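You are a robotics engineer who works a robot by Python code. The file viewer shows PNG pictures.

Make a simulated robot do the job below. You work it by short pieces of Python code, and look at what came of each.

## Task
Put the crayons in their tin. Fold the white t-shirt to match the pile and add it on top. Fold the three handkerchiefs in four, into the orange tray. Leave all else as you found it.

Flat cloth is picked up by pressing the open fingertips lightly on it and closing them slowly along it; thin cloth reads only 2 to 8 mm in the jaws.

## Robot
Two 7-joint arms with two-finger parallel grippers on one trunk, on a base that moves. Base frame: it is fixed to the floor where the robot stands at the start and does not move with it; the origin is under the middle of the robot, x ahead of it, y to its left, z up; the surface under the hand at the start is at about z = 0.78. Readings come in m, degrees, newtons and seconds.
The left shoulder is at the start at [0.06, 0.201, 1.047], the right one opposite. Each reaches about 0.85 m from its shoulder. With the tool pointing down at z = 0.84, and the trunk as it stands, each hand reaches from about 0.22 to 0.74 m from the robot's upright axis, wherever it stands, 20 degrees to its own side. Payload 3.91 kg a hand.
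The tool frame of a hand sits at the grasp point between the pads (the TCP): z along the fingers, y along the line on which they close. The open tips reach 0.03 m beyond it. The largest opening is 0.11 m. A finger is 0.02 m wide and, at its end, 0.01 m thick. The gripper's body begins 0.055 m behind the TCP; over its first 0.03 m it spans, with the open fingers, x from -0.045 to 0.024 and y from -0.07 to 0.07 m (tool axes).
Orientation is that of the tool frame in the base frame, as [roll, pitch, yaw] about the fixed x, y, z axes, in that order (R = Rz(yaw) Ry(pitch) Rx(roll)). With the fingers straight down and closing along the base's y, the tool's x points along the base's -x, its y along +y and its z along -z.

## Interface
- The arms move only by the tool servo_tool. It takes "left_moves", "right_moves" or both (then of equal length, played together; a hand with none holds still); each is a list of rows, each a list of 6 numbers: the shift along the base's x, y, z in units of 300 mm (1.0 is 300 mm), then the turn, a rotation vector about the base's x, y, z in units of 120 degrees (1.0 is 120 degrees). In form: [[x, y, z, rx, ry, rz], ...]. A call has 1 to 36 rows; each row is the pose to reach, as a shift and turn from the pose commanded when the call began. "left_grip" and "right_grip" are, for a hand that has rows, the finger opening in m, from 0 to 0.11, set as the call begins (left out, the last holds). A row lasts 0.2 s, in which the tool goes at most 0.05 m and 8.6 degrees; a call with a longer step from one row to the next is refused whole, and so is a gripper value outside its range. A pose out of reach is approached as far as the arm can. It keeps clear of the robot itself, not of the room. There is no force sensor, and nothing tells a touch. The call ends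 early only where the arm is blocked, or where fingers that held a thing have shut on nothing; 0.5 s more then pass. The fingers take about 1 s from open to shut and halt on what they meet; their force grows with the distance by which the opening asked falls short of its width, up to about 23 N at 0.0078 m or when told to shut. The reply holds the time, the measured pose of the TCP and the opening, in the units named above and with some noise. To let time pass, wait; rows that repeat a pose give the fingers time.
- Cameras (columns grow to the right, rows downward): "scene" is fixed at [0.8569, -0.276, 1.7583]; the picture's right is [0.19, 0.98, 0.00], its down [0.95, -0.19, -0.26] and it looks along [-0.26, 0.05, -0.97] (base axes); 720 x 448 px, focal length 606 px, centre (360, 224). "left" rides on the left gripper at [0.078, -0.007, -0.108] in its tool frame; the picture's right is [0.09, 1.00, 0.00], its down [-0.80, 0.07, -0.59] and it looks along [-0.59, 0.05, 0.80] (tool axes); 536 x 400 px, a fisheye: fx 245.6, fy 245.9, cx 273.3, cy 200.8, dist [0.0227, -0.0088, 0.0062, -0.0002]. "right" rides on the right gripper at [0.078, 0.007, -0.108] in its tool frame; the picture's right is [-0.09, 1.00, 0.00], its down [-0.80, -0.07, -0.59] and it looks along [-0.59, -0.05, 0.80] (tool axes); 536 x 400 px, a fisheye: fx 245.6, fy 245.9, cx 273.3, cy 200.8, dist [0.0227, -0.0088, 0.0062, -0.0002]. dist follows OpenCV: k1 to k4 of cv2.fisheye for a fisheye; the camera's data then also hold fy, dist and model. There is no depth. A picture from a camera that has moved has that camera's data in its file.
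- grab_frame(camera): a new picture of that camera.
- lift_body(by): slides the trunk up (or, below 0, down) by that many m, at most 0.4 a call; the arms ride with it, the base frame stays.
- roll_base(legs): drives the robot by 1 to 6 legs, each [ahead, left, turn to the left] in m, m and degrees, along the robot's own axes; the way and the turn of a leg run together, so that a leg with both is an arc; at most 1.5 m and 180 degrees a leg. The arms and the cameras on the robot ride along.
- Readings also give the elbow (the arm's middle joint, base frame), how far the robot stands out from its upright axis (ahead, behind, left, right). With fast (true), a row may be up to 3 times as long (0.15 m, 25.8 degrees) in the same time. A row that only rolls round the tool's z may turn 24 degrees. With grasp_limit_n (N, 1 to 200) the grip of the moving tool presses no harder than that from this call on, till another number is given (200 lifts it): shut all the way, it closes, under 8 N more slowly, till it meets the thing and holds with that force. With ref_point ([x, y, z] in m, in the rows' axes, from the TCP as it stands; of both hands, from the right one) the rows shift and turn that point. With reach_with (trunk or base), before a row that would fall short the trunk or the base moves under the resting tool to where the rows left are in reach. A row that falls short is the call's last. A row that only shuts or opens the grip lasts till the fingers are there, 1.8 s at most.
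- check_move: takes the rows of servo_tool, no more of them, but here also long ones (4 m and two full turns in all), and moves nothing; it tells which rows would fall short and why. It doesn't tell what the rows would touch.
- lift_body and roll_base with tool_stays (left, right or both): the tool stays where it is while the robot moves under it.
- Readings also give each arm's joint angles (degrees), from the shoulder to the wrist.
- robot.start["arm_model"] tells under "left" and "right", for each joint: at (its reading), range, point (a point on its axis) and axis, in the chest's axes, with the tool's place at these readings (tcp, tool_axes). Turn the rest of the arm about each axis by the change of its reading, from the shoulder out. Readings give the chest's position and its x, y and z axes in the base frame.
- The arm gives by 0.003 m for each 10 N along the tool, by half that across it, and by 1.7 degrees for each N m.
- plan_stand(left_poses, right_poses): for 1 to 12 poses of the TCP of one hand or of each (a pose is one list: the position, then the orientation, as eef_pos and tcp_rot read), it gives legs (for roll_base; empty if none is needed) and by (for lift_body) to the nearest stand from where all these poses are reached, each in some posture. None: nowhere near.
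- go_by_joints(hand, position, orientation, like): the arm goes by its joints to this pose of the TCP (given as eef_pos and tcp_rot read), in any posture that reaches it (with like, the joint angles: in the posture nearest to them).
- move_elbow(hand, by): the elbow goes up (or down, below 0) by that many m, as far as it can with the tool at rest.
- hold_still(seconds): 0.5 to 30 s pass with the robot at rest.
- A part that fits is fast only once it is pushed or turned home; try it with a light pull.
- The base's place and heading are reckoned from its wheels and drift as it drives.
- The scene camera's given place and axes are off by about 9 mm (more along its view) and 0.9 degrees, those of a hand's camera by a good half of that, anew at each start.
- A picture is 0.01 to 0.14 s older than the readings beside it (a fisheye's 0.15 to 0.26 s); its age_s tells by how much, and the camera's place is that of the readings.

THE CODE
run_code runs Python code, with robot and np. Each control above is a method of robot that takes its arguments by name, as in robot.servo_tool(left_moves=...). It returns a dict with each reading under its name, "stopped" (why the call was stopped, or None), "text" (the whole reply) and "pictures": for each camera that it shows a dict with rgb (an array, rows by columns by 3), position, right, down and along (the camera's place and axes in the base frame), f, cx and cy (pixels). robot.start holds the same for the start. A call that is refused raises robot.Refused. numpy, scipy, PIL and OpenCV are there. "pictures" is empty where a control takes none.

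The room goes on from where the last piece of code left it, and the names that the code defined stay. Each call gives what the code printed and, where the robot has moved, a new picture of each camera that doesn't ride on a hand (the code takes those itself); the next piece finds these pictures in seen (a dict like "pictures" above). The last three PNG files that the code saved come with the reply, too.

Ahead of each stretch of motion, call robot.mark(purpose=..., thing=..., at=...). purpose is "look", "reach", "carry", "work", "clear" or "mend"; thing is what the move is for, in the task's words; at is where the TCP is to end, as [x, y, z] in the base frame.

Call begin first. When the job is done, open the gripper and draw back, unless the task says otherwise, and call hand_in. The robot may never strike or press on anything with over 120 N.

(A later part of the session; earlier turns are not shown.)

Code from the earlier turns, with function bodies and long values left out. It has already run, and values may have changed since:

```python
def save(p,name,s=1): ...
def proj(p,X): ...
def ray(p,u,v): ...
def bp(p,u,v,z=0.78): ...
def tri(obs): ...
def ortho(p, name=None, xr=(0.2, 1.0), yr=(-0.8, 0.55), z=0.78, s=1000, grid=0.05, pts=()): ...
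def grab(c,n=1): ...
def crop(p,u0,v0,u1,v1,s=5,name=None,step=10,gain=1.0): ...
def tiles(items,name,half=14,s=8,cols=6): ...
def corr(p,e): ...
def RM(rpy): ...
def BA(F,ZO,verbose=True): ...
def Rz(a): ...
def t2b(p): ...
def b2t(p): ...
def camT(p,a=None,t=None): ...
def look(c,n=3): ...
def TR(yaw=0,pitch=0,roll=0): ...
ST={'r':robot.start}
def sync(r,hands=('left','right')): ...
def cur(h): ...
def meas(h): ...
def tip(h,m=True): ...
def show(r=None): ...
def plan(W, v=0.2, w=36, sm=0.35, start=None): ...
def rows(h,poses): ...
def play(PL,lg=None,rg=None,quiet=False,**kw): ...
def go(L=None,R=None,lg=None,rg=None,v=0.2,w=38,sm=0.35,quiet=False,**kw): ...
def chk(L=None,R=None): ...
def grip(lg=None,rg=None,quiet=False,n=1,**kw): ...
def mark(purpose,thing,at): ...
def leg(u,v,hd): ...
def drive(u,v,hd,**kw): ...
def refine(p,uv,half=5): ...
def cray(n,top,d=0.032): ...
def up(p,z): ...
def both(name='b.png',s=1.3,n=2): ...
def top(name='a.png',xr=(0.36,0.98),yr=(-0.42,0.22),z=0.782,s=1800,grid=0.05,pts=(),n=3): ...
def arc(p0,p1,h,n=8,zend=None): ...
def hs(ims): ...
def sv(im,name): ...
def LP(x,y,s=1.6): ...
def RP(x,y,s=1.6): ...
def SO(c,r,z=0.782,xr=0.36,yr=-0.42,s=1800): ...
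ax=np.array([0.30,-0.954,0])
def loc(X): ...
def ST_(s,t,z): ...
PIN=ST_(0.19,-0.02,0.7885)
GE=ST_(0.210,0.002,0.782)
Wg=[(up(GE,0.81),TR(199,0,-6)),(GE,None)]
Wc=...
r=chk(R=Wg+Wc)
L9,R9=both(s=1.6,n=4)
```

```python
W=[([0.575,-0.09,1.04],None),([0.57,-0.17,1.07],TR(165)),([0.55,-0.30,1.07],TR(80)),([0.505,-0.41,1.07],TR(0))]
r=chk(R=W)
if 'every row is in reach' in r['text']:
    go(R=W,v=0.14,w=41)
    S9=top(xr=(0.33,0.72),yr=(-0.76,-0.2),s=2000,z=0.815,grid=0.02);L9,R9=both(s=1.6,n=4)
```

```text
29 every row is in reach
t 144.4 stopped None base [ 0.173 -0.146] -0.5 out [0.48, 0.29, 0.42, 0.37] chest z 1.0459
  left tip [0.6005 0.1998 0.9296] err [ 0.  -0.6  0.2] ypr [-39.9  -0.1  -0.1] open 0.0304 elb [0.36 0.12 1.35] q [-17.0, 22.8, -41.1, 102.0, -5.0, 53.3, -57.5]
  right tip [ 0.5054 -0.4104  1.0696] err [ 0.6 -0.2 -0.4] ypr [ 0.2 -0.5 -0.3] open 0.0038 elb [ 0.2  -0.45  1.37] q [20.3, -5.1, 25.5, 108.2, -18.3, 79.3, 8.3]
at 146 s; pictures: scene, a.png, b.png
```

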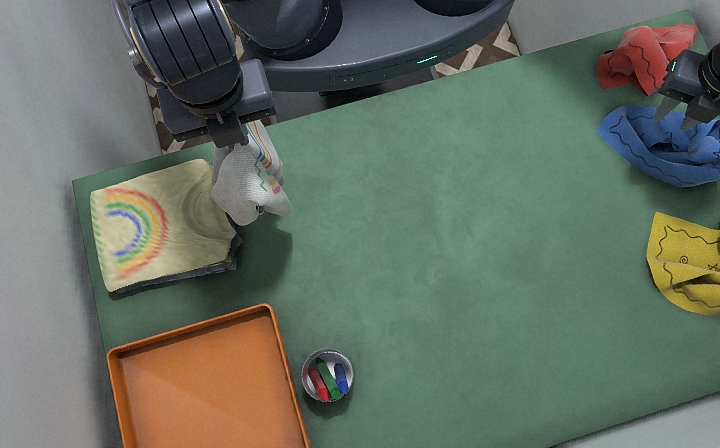

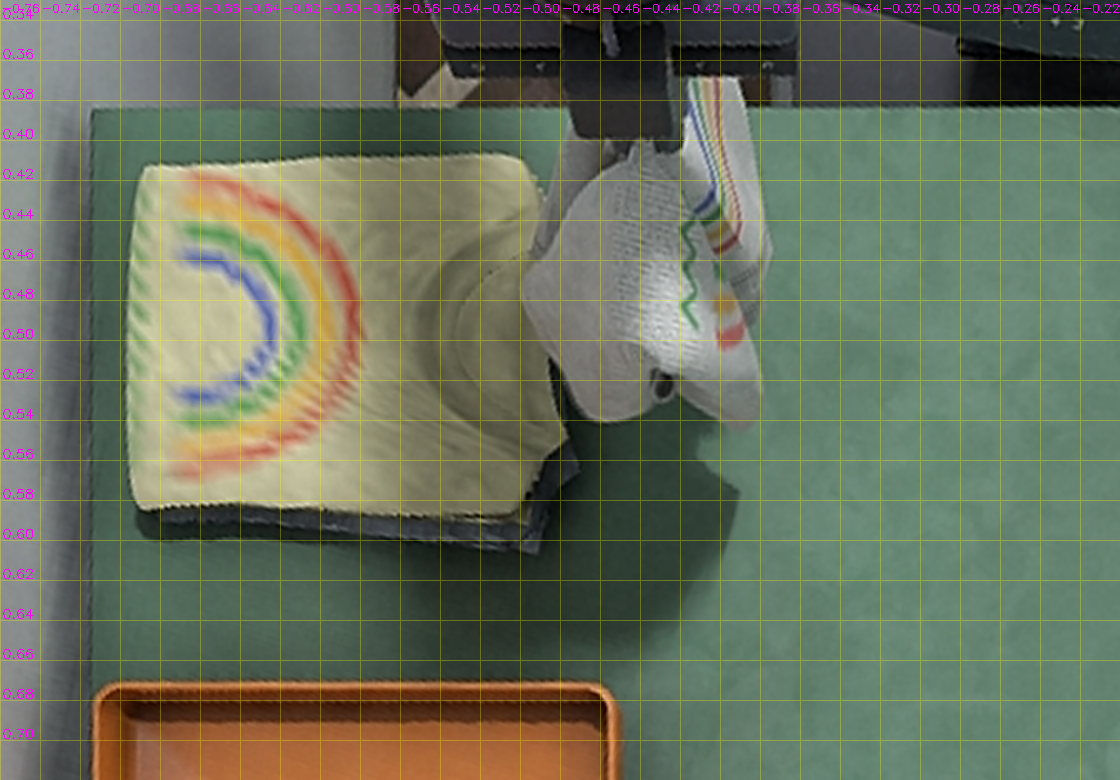

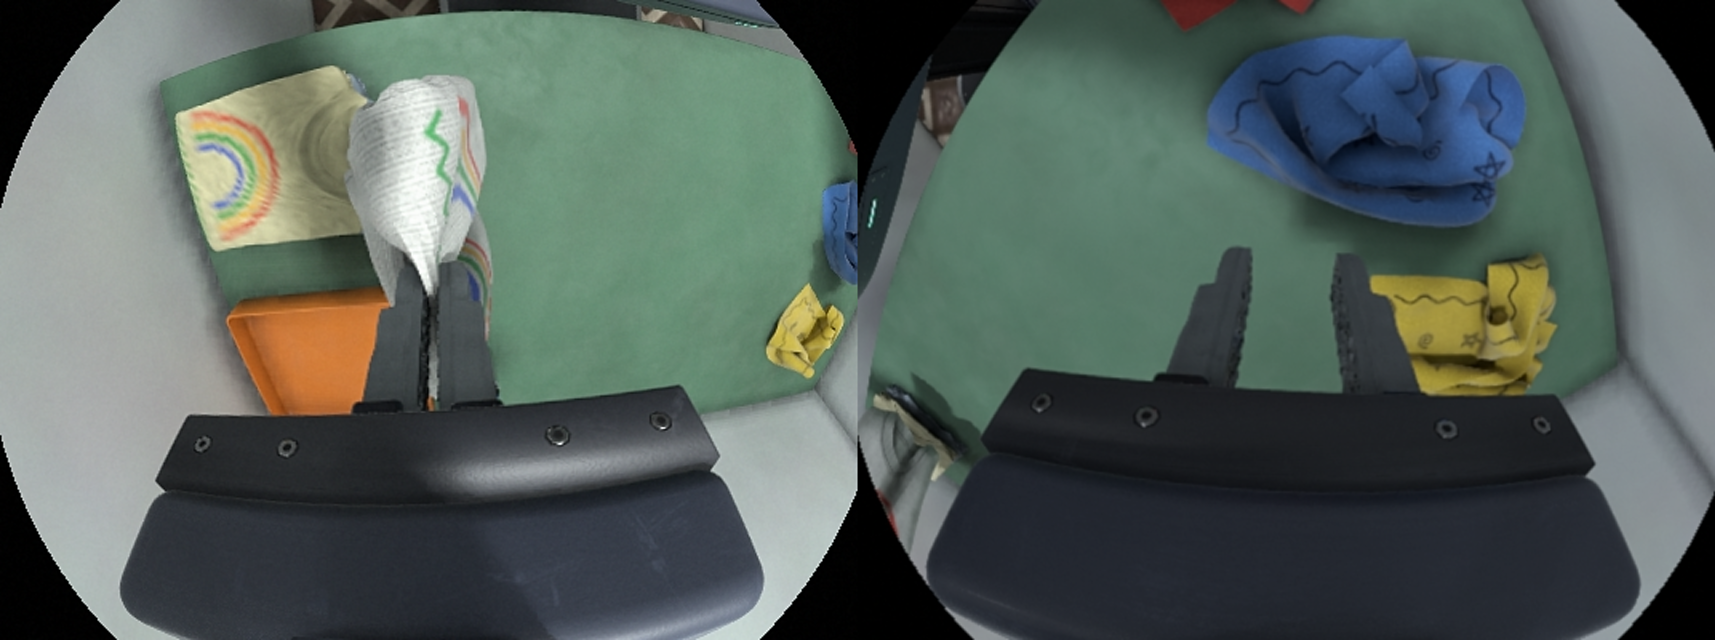

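```python
L9,R9,S9=look('left',8),look('right',8),look('scene',8)
sv(crop(S9,195,110,305,235,8),'a.png');sv(crop(R9,200,35,330,230,5),'b.png');sv(crop(L9,0,235,90,345,8,gain=1.3),'c.png')
for z in(1.07,0.9,0.85,0.82): print(z,[np.round(proj(p,[0.505+d,-0.40,z])) for p in(S9,R9,L9) for d in(-0.055,0.055)])
```

```text
1.07 [array([236.,  93.]), array([258., 173.]), array([281.,  86.]), array([291., 235.]), array([-34., 333.]), array([ 11., 365.])]
0.9 [array([258., 145.]), array([277., 211.]), array([278.,  63.]), array([284., 146.]), array([  6., 269.]), array([ 44., 299.])]
0.85 [array([263., 156.]), array([281., 220.]), array([277.,  60.]), array([283., 133.]), array([ 18., 253.]), array([ 53., 283.])]
0.82 [array([266., 163.]), array([283., 225.]), array([277.,  59.]), array([283., 127.]), array([ 25., 244.]), array([ 59., 273.])]
at 146 s; pictures: a.png, b.png, c.png
```

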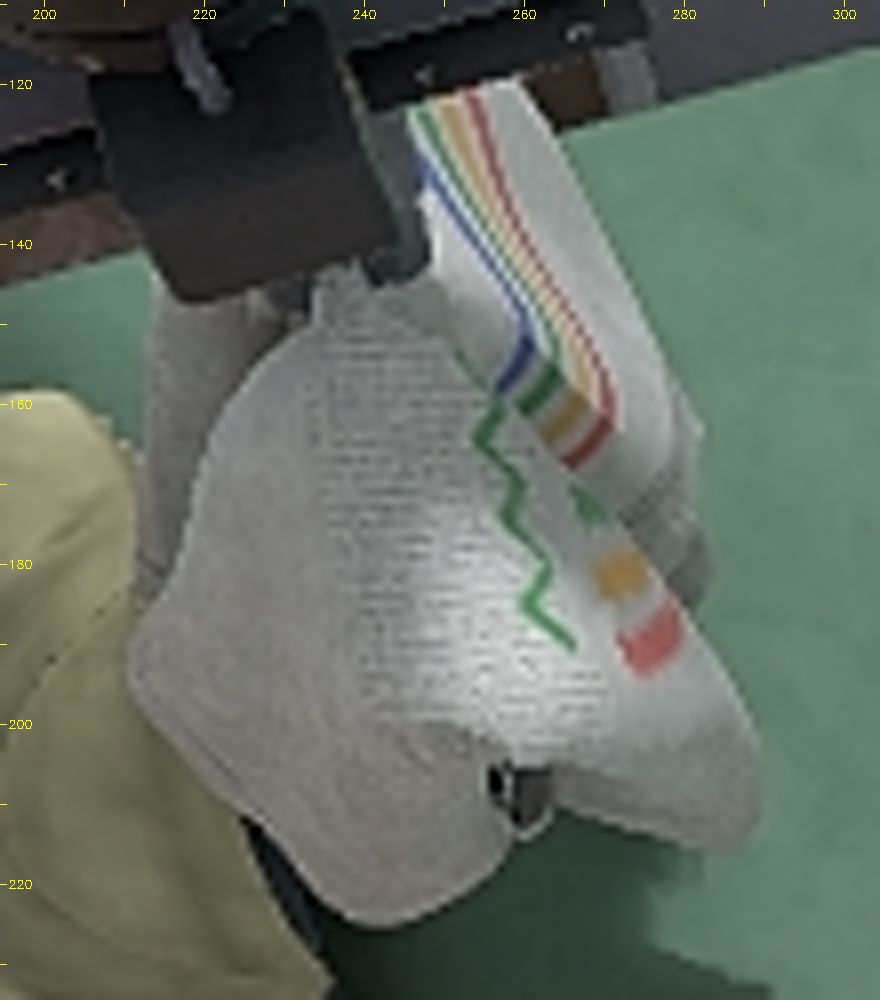

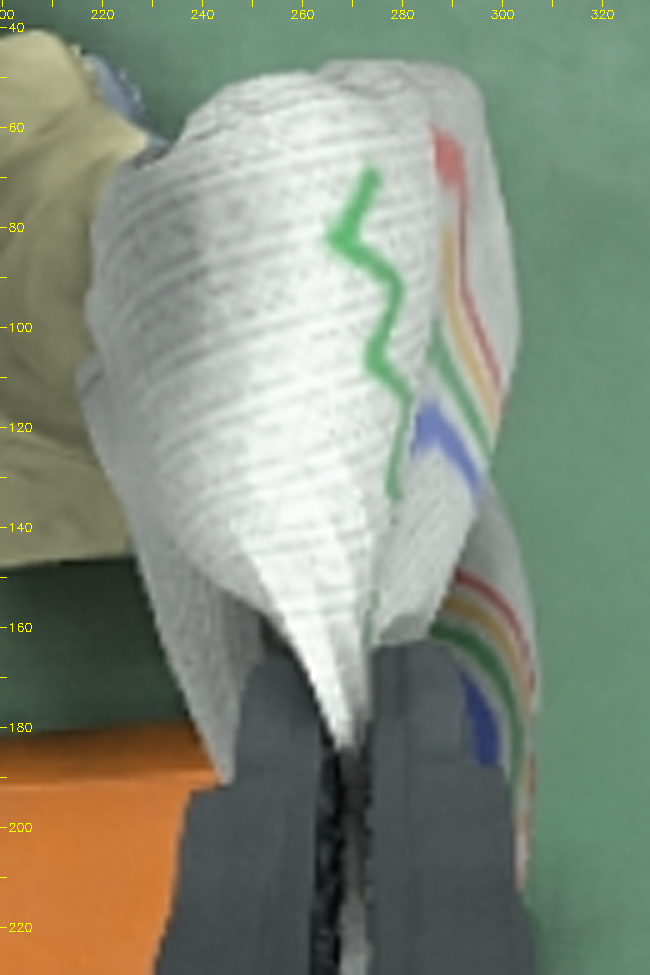

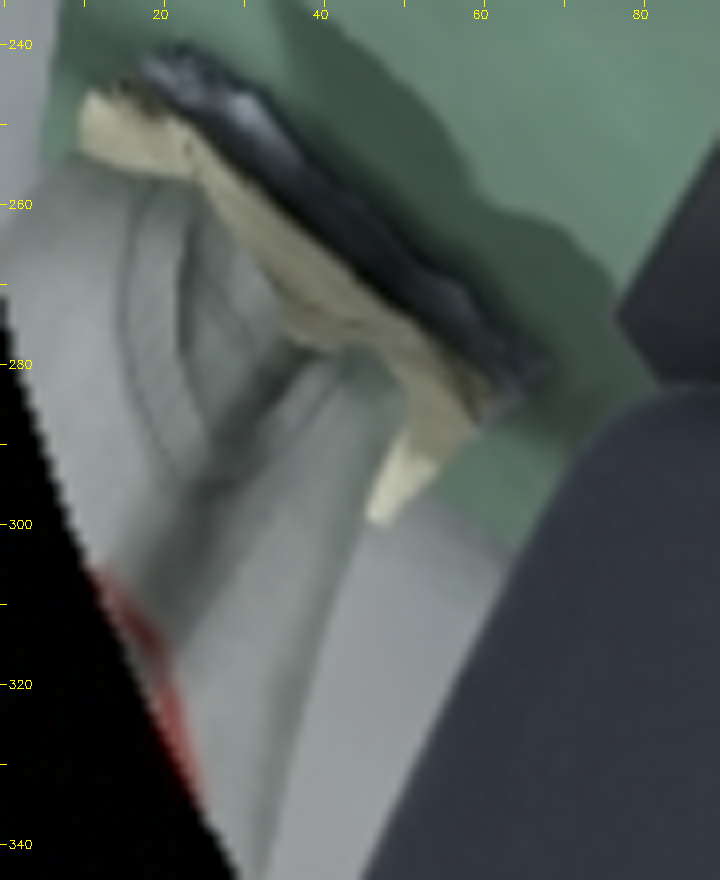

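```python
W=[([0.50,-0.465,1.055],None),([0.50,-0.495,1.028],None),([0.50,-0.53,0.998],None),([0.50,-0.575,0.955],None)]
r=chk(R=W+[([0.5,-0.655,0.85],None)])
if 'every row is in reach' in r['text']:
    go(R=W,v=0.08)
    S9=top(xr=(0.33,0.72),yr=(-0.76,-0.3),s=2400,z=0.825,grid=0.02);L9,R9=both(s=1.6,n=4)
```

```text
9 every row is in reach
t 149.7 stopped None base [ 0.173 -0.146] -0.5 out [0.48, 0.29, 0.42, 0.48] chest z 1.0459
  left tip [0.6005 0.1997 0.9301] err [-0.1 -0.7  0.7] ypr [-39.9  -0.1  -0. ] open 0.0304 elb [0.36 0.12 1.35] q [-17.0, 22.7, -41.1, 101.9, -5.1, 53.4, -57.5]
  right tip [ 0.4997 -0.5752  0.9549] err [-0.   0.  -0.1] ypr [ 0.2 -0.5 -0.3] open 0.0038 elb [ 0.25 -0.48  1.36] q [35.5, 4.7, 5.2, 108.9, -21.5, 58.1, -20.9]
at 150 s; pictures: scene, a.png, b.png
```

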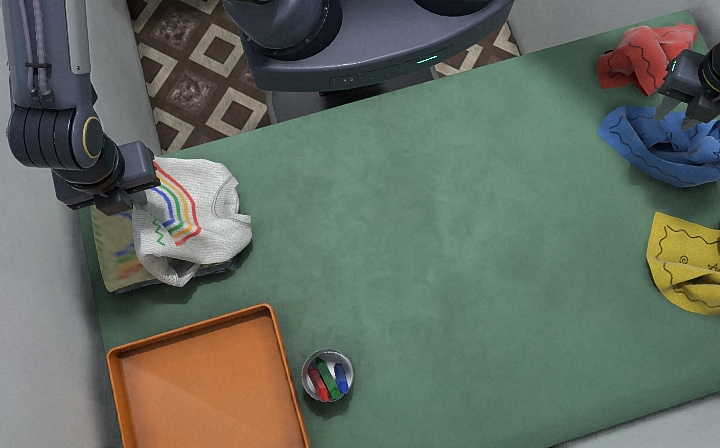

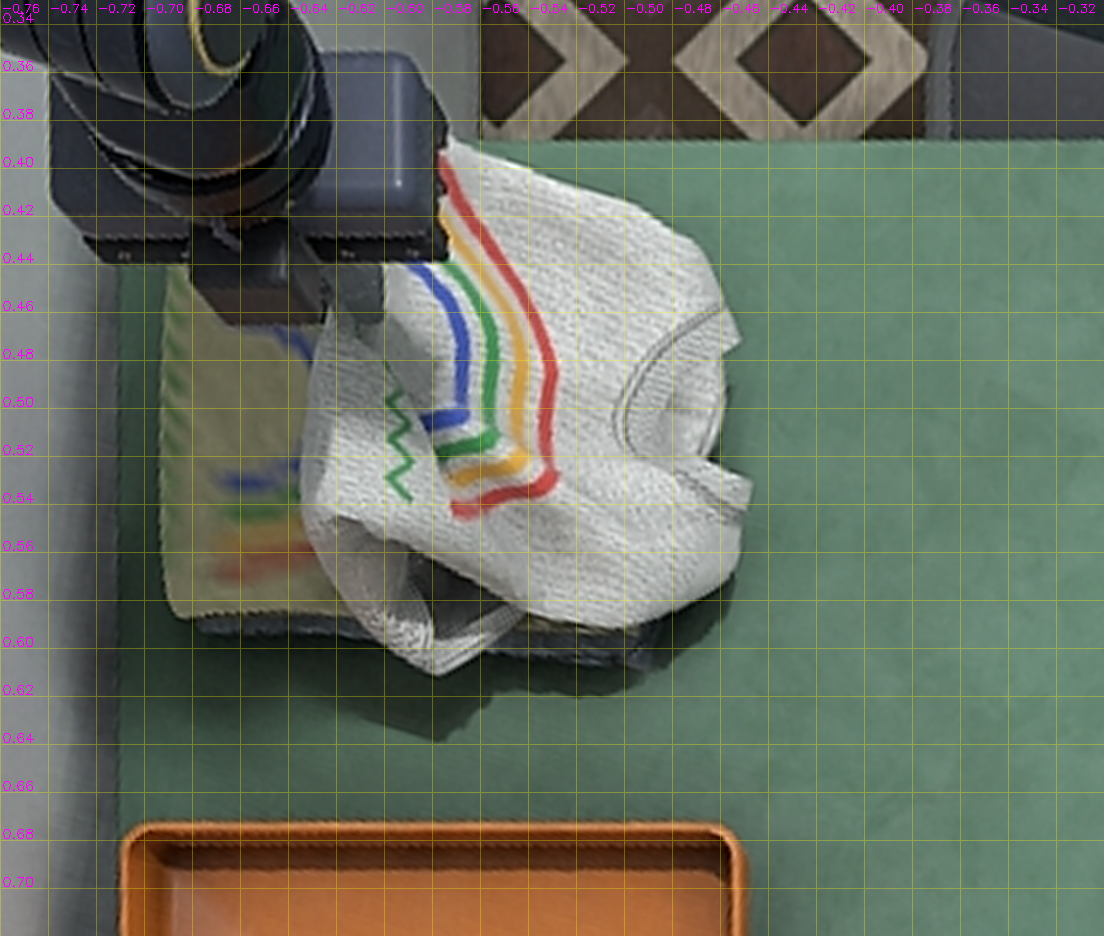

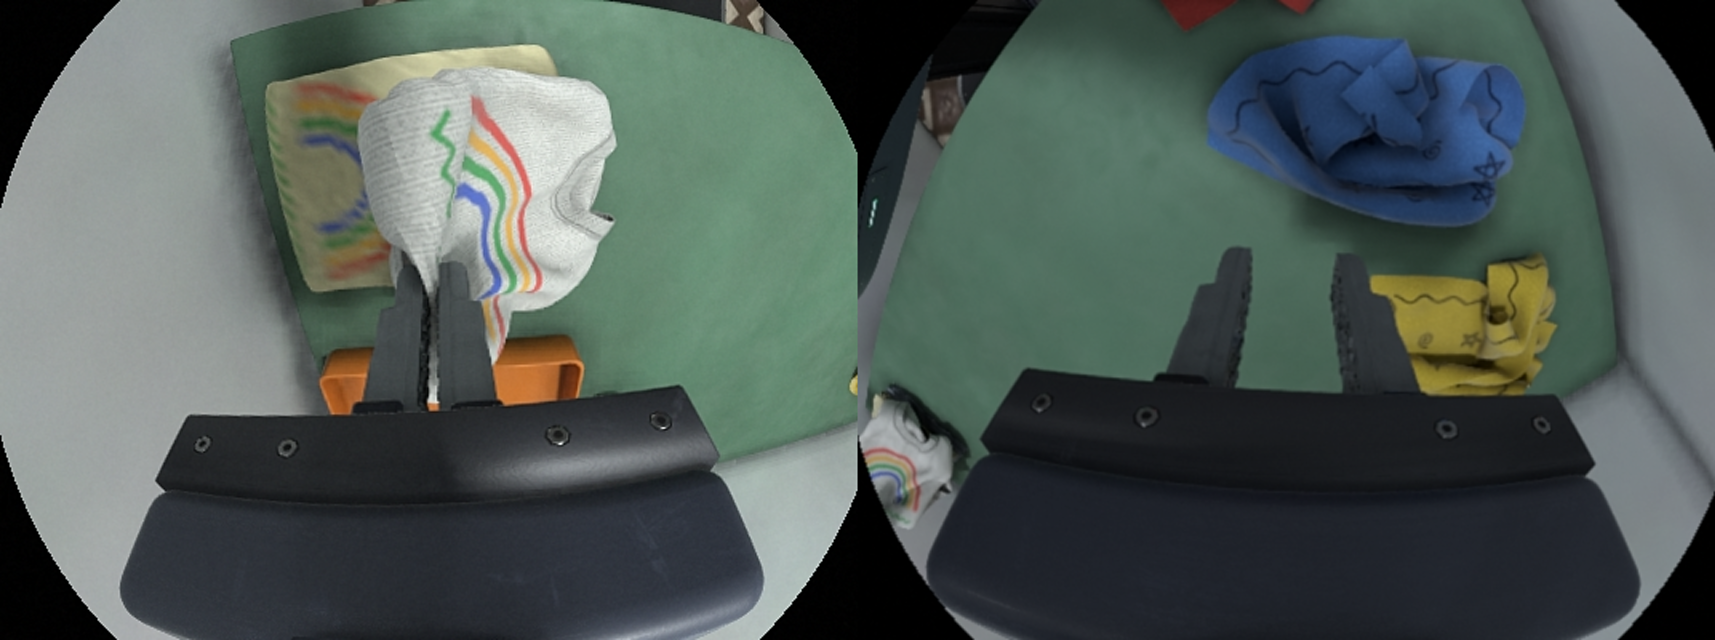

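```python
W=[([0.50,-0.62,0.91],None),([0.499,-0.66,0.868],TR(0,0,4))]
go(R=W,v=0.07)
S9=top(xr=(0.33,0.72),yr=(-0.76,-0.3),s=2400,z=0.83,grid=0.02);L9,R9=both(s=1.6,n=4)
```

```text
t 152.6 stopped None base [ 0.173 -0.146] -0.5 out [0.48, 0.29, 0.42, 0.58] chest z 1.0461
  left tip [0.6004 0.1995 0.9302] err [-0.1 -0.9  0.8] ypr [-39.9  -0.1  -0. ] open 0.0304 elb [0.36 0.12 1.35] q [-17.0, 22.7, -41.1, 102.0, -5.1, 53.3, -57.5]
  right tip [ 0.4992 -0.6598  0.8674] err [ 0.4  0.4 -0.6] ypr [ 0.1 -0.4  3.7] open 0.0038 elb [ 0.31 -0.55  1.31] q [51.4, 20.8, 6.1, 98.5, -17.9, 50.5, -36.2]
at 153 s; pictures: scene, a.png, b.png
```

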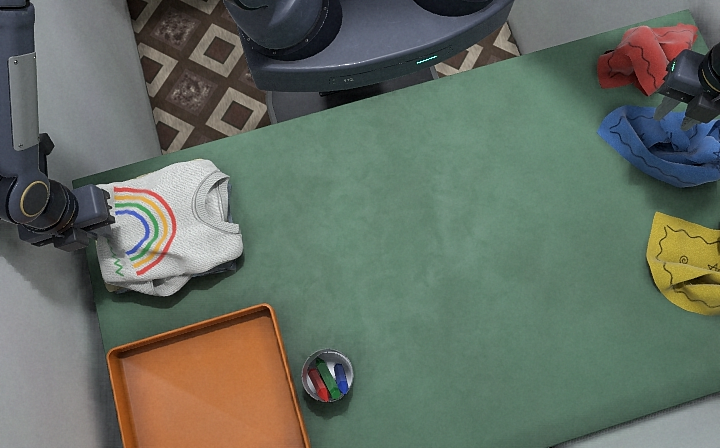

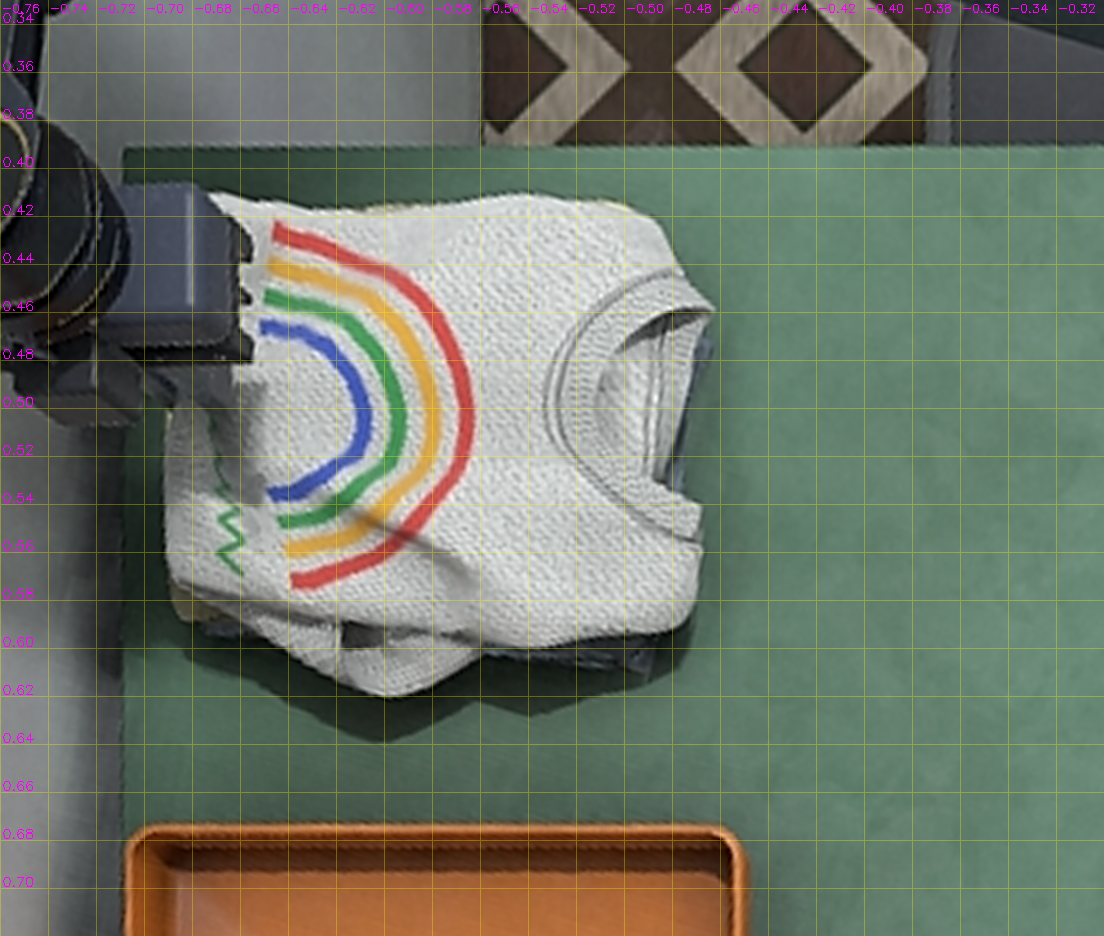

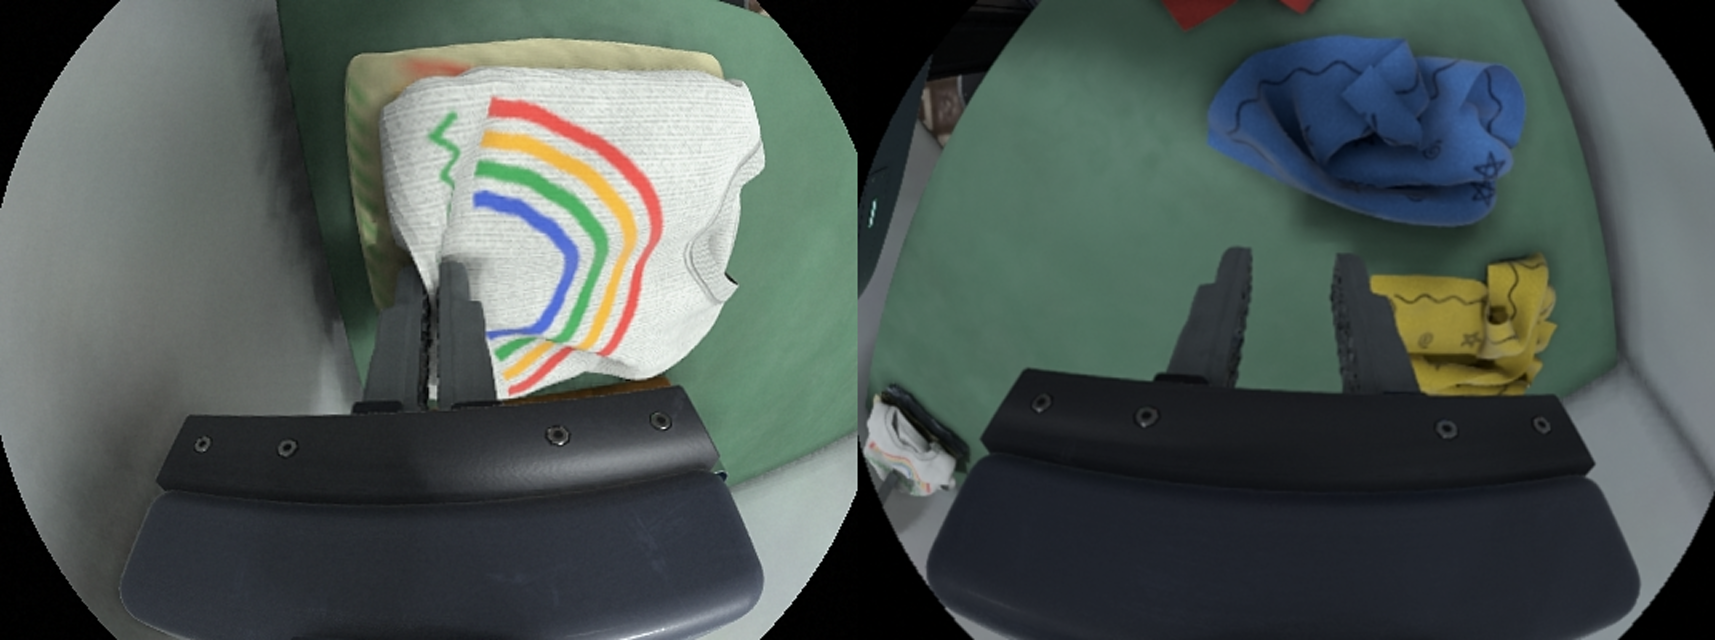

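```python
go(R=[([0.498,-0.669,0.838],TR(0,0,12))],v=0.05,quiet=True)
mark('clear','white t-shirt',[0.5,-0.62,0.92])
grip(rg=0.024,quiet=True)
go(R=[([0.498,-0.662,0.88],None),([0.53,-0.62,0.93],TR(0,0,10))],v=0.12)
S9=top(xr=(0.33,0.72),yr=(-0.76,-0.3),s=2400,z=0.83,grid=0.02);L9,R9=both(s=1.6,n=4)
```

```text
t 156.6 stopped None base [ 0.173 -0.146] -0.5 out [0.48, 0.29, 0.42, 0.57] chest z 1.0461
  left tip [0.6004 0.1995 0.9302] err [-0.1 -0.9  0.8] ypr [-39.9  -0.1  -0. ] open 0.0304 elb [0.36 0.12 1.35] q [-17.0, 22.7, -41.1, 102.0, -5.1, 53.3, -57.5]
  right tip [ 0.5299 -0.6194  0.9301] err [0.1 0.6 0.1] ypr [ 0.1 -0.3 10.1] open 0.0238 elb [ 0.3  -0.53  1.32] q [47.7, 17.1, 9.8, 93.5, -12.2, 64.2, -34.2]
at 157 s; pictures: scene, a.png, b.png
```

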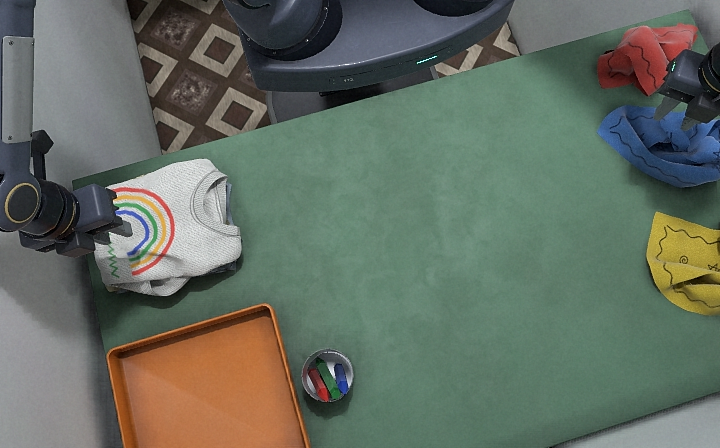

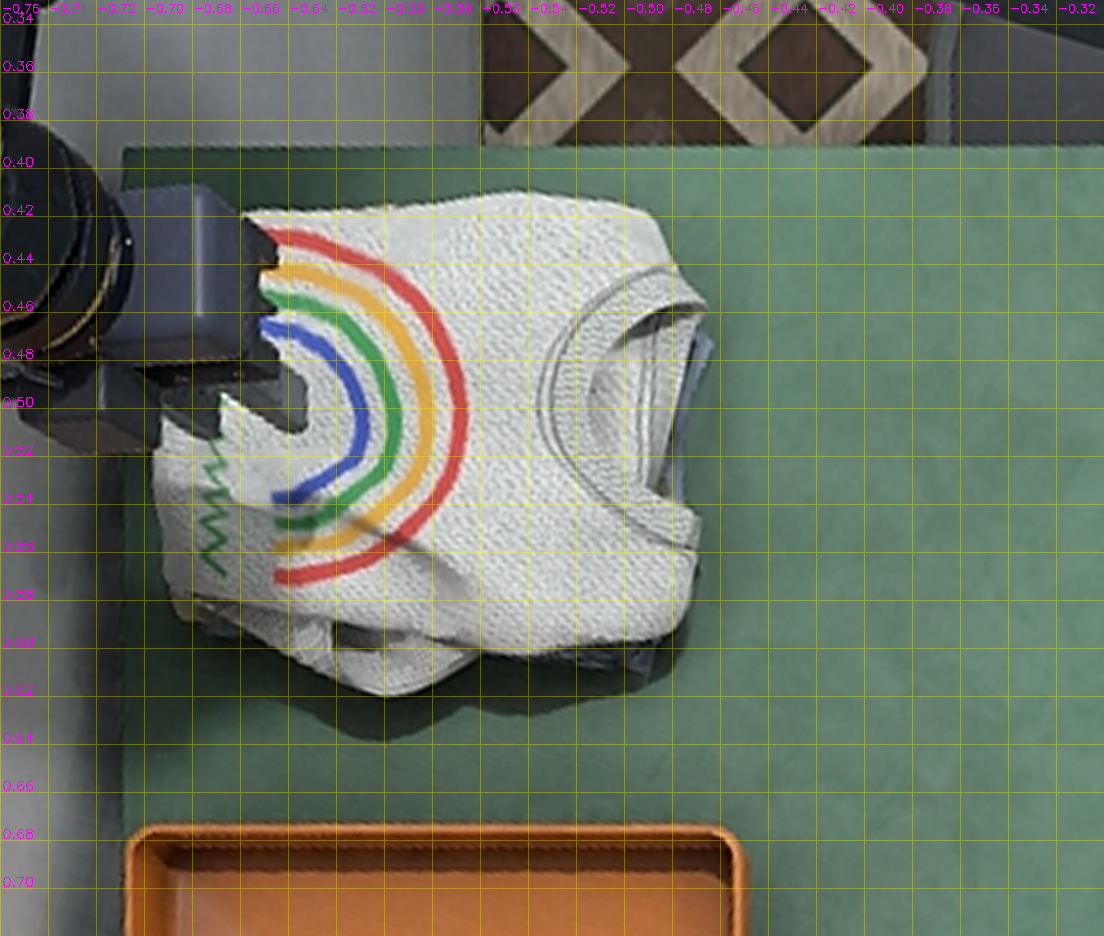

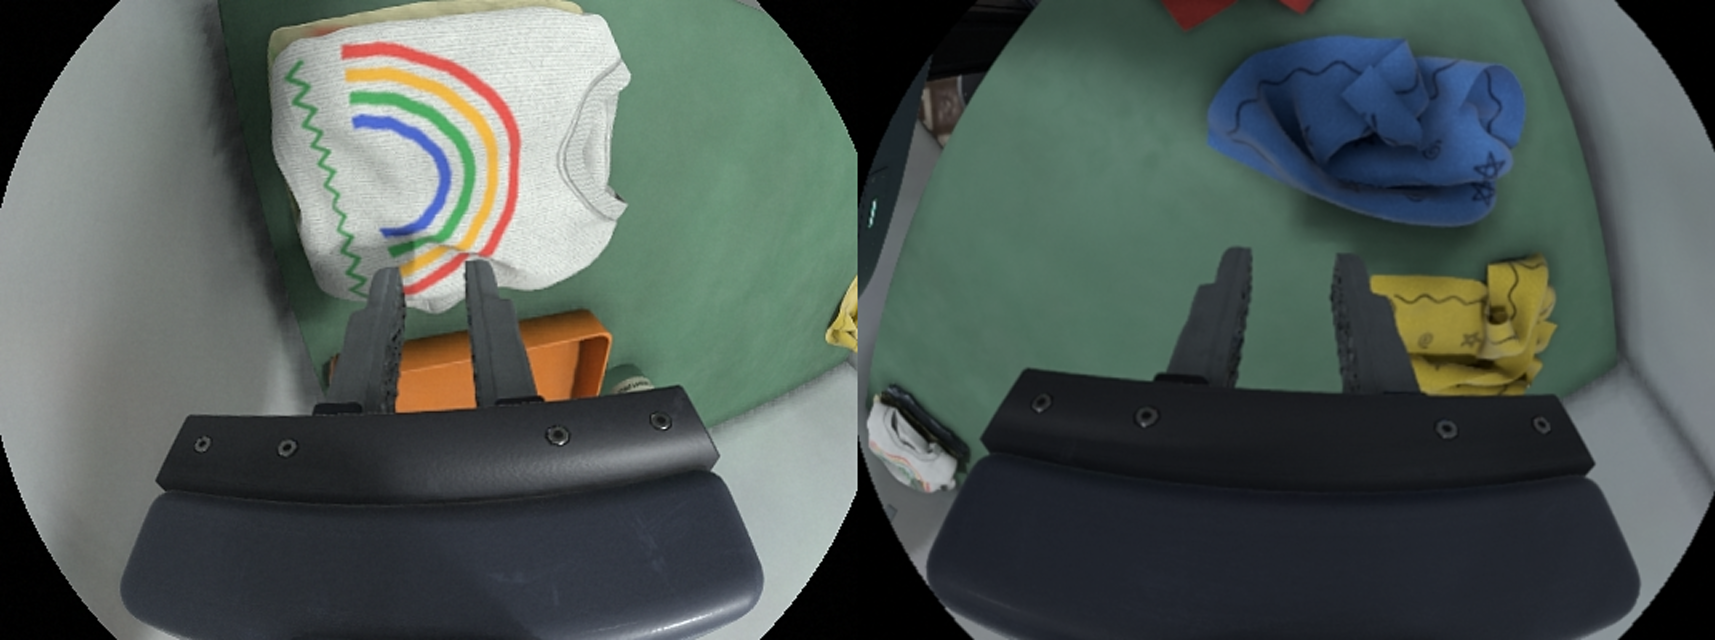

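```python
L9,R9,S9=look('left',8),look('right',8),look('scene',8)
sv(crop(S9,85,145,255,310,6),'a.png');sv(crop(R9,160,0,405,205,5),'b.png');sv(crop(L9,0,230,90,320,8,gain=1.3),'c.png')
```

```text
at 157 s; pictures: a.png, b.png, c.png
```

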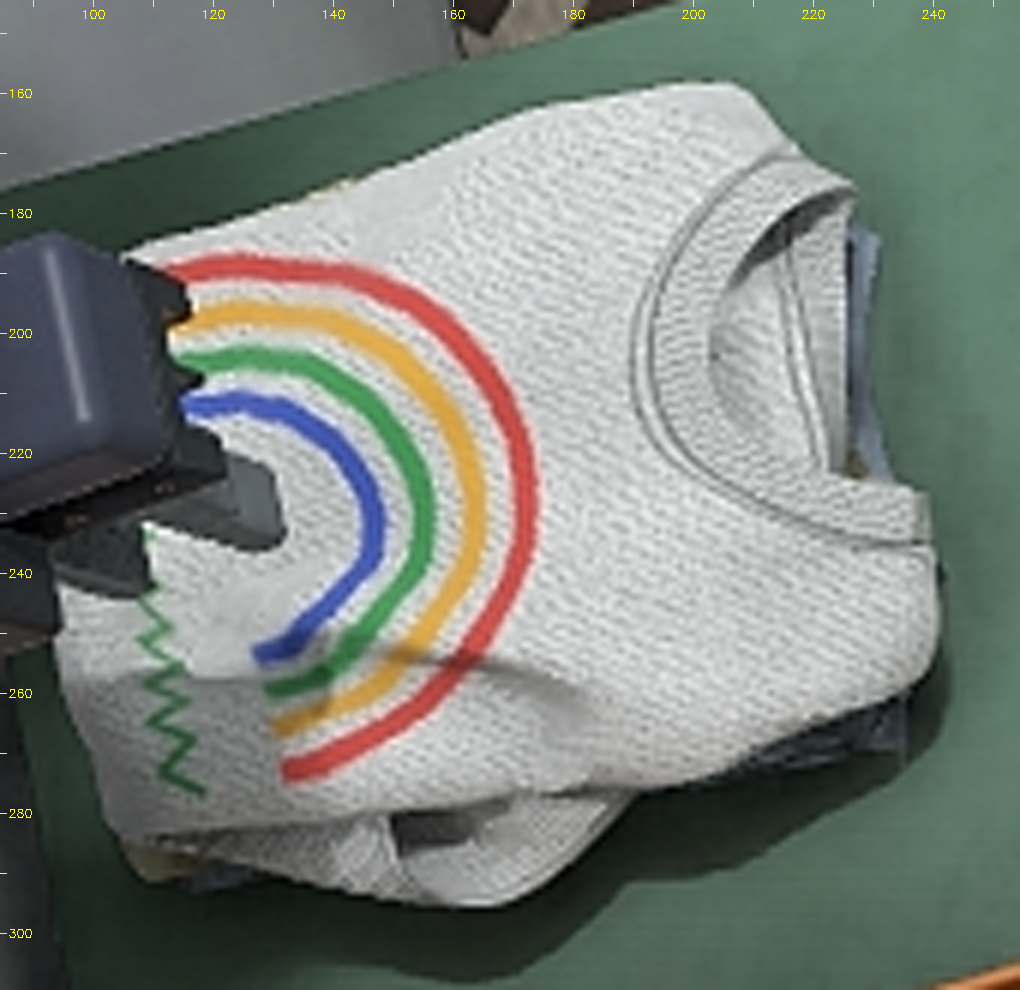

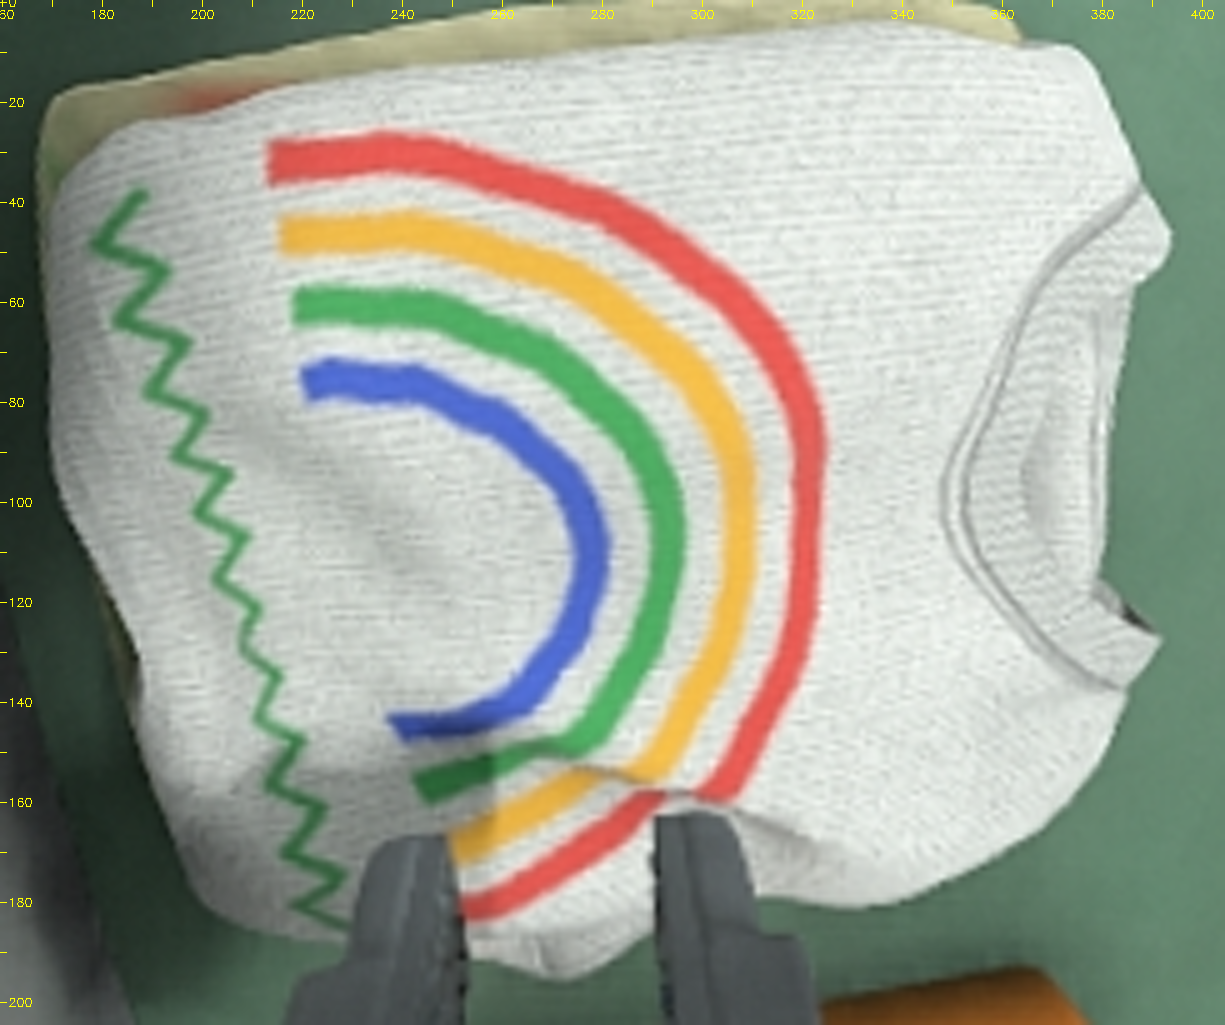

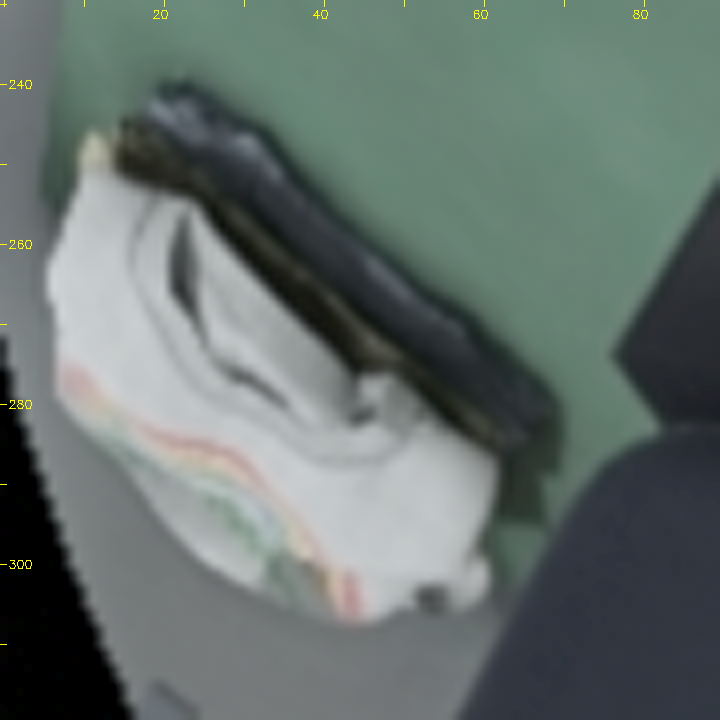

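```python
for k,o in {'blue_far':[(S9,127,253.5),(R9,238,145.5)],'green_far':[(S9,129,259.5),(R9,243,157.5)],'red_far':[(S9,132,273.5),(R9,251,182)],'zz1':[(S9,111,273.5),(R9,218,181)],'zz2':[(S9,109,264.5),(R9,215.5,170)],'zz3':[(S9,108,256),(R9,212.5,156.5)],'zz4':[(S9,107.5,250.5),(R9,210.5,143)],
'redtop':[(S9,172,226),(R9,321,103)],'bluetop':[(S9,147,230),(R9,278,110)],'neckf':[(S9,239,227),(R9,392,127)],'neckn':[(S9,227.5,176),(R9,394,47)],'neckline':[(S9,190,206),(R9,348,101)],'bulge':[(S9,165,295.5),(R9,273,195.5)],'bulge2':[(S9,149,281),(R9,266,190)],'ridge':[(S9,162,254),(R9,302,159)],'shn':[(S9,207,158.5),(R9,374,8)]}.items():
    X,e=tri(o);print(k,np.round(X,4),np.round(e,4))
```

```text
blue_far [ 0.5414 -0.6401  0.8458] [0.0015 0.0015]
green_far [ 0.5529 -0.6374  0.8502] [0.0017 0.0017]
red_far [ 0.5775 -0.6344  0.8576] [0.0024 0.0024]
zz1 [ 0.5689 -0.6652  0.8583] [0.0016 0.0016]
zz2 [ 0.5553 -0.6646  0.8611] [0.0015 0.0015]
zz3 [ 0.5416 -0.6642  0.86  ] [0.0012 0.0012]
zz4 [ 0.5308 -0.6647  0.854 ] [0.0019 0.0019]
redtop [ 0.5141 -0.5607  0.8461] [0.007 0.007]
bluetop [ 0.5131 -0.6007  0.8487] [0.0036 0.0036]
neckf [ 0.5464 -0.4656  0.8372] [0.0023 0.0023]
neckn [ 0.4555 -0.4645  0.8292] [0.0019 0.0019]
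neckline [ 0.5032 -0.5312  0.8596] [0.0036 0.0036]
bulge [ 0.6187 -0.6066  0.8253] [0.002 0.002]
bulge2 [ 0.5946 -0.6174  0.8485] [0.0004 0.0004]
ridge [ 0.5608 -0.5833  0.8602] [0.0035 0.0035]
shn [ 0.4159 -0.4895  0.8293] [0.0024 0.0024]
at 157 s; pictures: none, as the robot has not moved
```

```python
sync(ST['r'])
T0=np.array([0.579,-0.603,0.824])
W=[([0.565,-0.60,0.90],TR(-80,5)),(up(T0,0.87),TR(-90,5)),(T0,None)]
r=chk(R=W)
mark('work','white t-shirt',T0)
go(R=W,rg=0.098,v=[0.15,0.12,0.07],w=41)
go(R=[(T0+[-0.014,0,0],None)],rg=0.07,v=0.04)
S9=top(xr=(0.33,0.72),yr=(-0.76,-0.3),s=2400,z=0.83,grid=0.02);L9,R9=both(s=1.6,n=4)
```

```text
14 every row is in reach
t 160.4 stopped None base [ 0.173 -0.146] -0.5 out [0.48, 0.29, 0.42, 0.49] chest z 1.0467
  left tip [0.6003 0.2003 0.9297] err [-0.1  0.8 -0.5] ypr [-39.9  -0.1  -0.1] open 0.0304 elb [0.36 0.12 1.35] q [-17.0, 22.8, -41.1, 102.0, -5.0, 53.2, -57.6]
  right tip [ 0.5789 -0.6032  0.829 ] err [ 0.5 -0.3  5. ] ypr [-90.    4.8  -1.2] open 0.0977 elb [ 0.39 -0.52  1.3 ] q [24.7, 30.3, -8.6, 99.1, -26.6, 41.5, 76.8]
t 161.4 stopped None base [ 0.173 -0.146] -0.5 out [0.48, 0.29, 0.42, 0.49] chest z 1.0465
  left tip [0.5997 0.2001 0.9302] err [-0.7  0.6  0. ] ypr [-39.9  -0.1  -0. ] open 0.0304 elb [0.36 0.12 1.35] q [-17.0, 22.8, -41.1, 102.0, -5.0, 53.2, -57.5]
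  right tip [ 0.5628 -0.6034  0.8288] err [-1.5 -0.5  4.8] ypr [-90.    4.9  -1.4] open 0.0705 elb [ 0.38 -0.52  1.3 ] q [25.1, 28.8, -9.2, 101.8, -27.1, 40.2, 76.5]
at 162 s; pictures: scene, a.png, b.png
```

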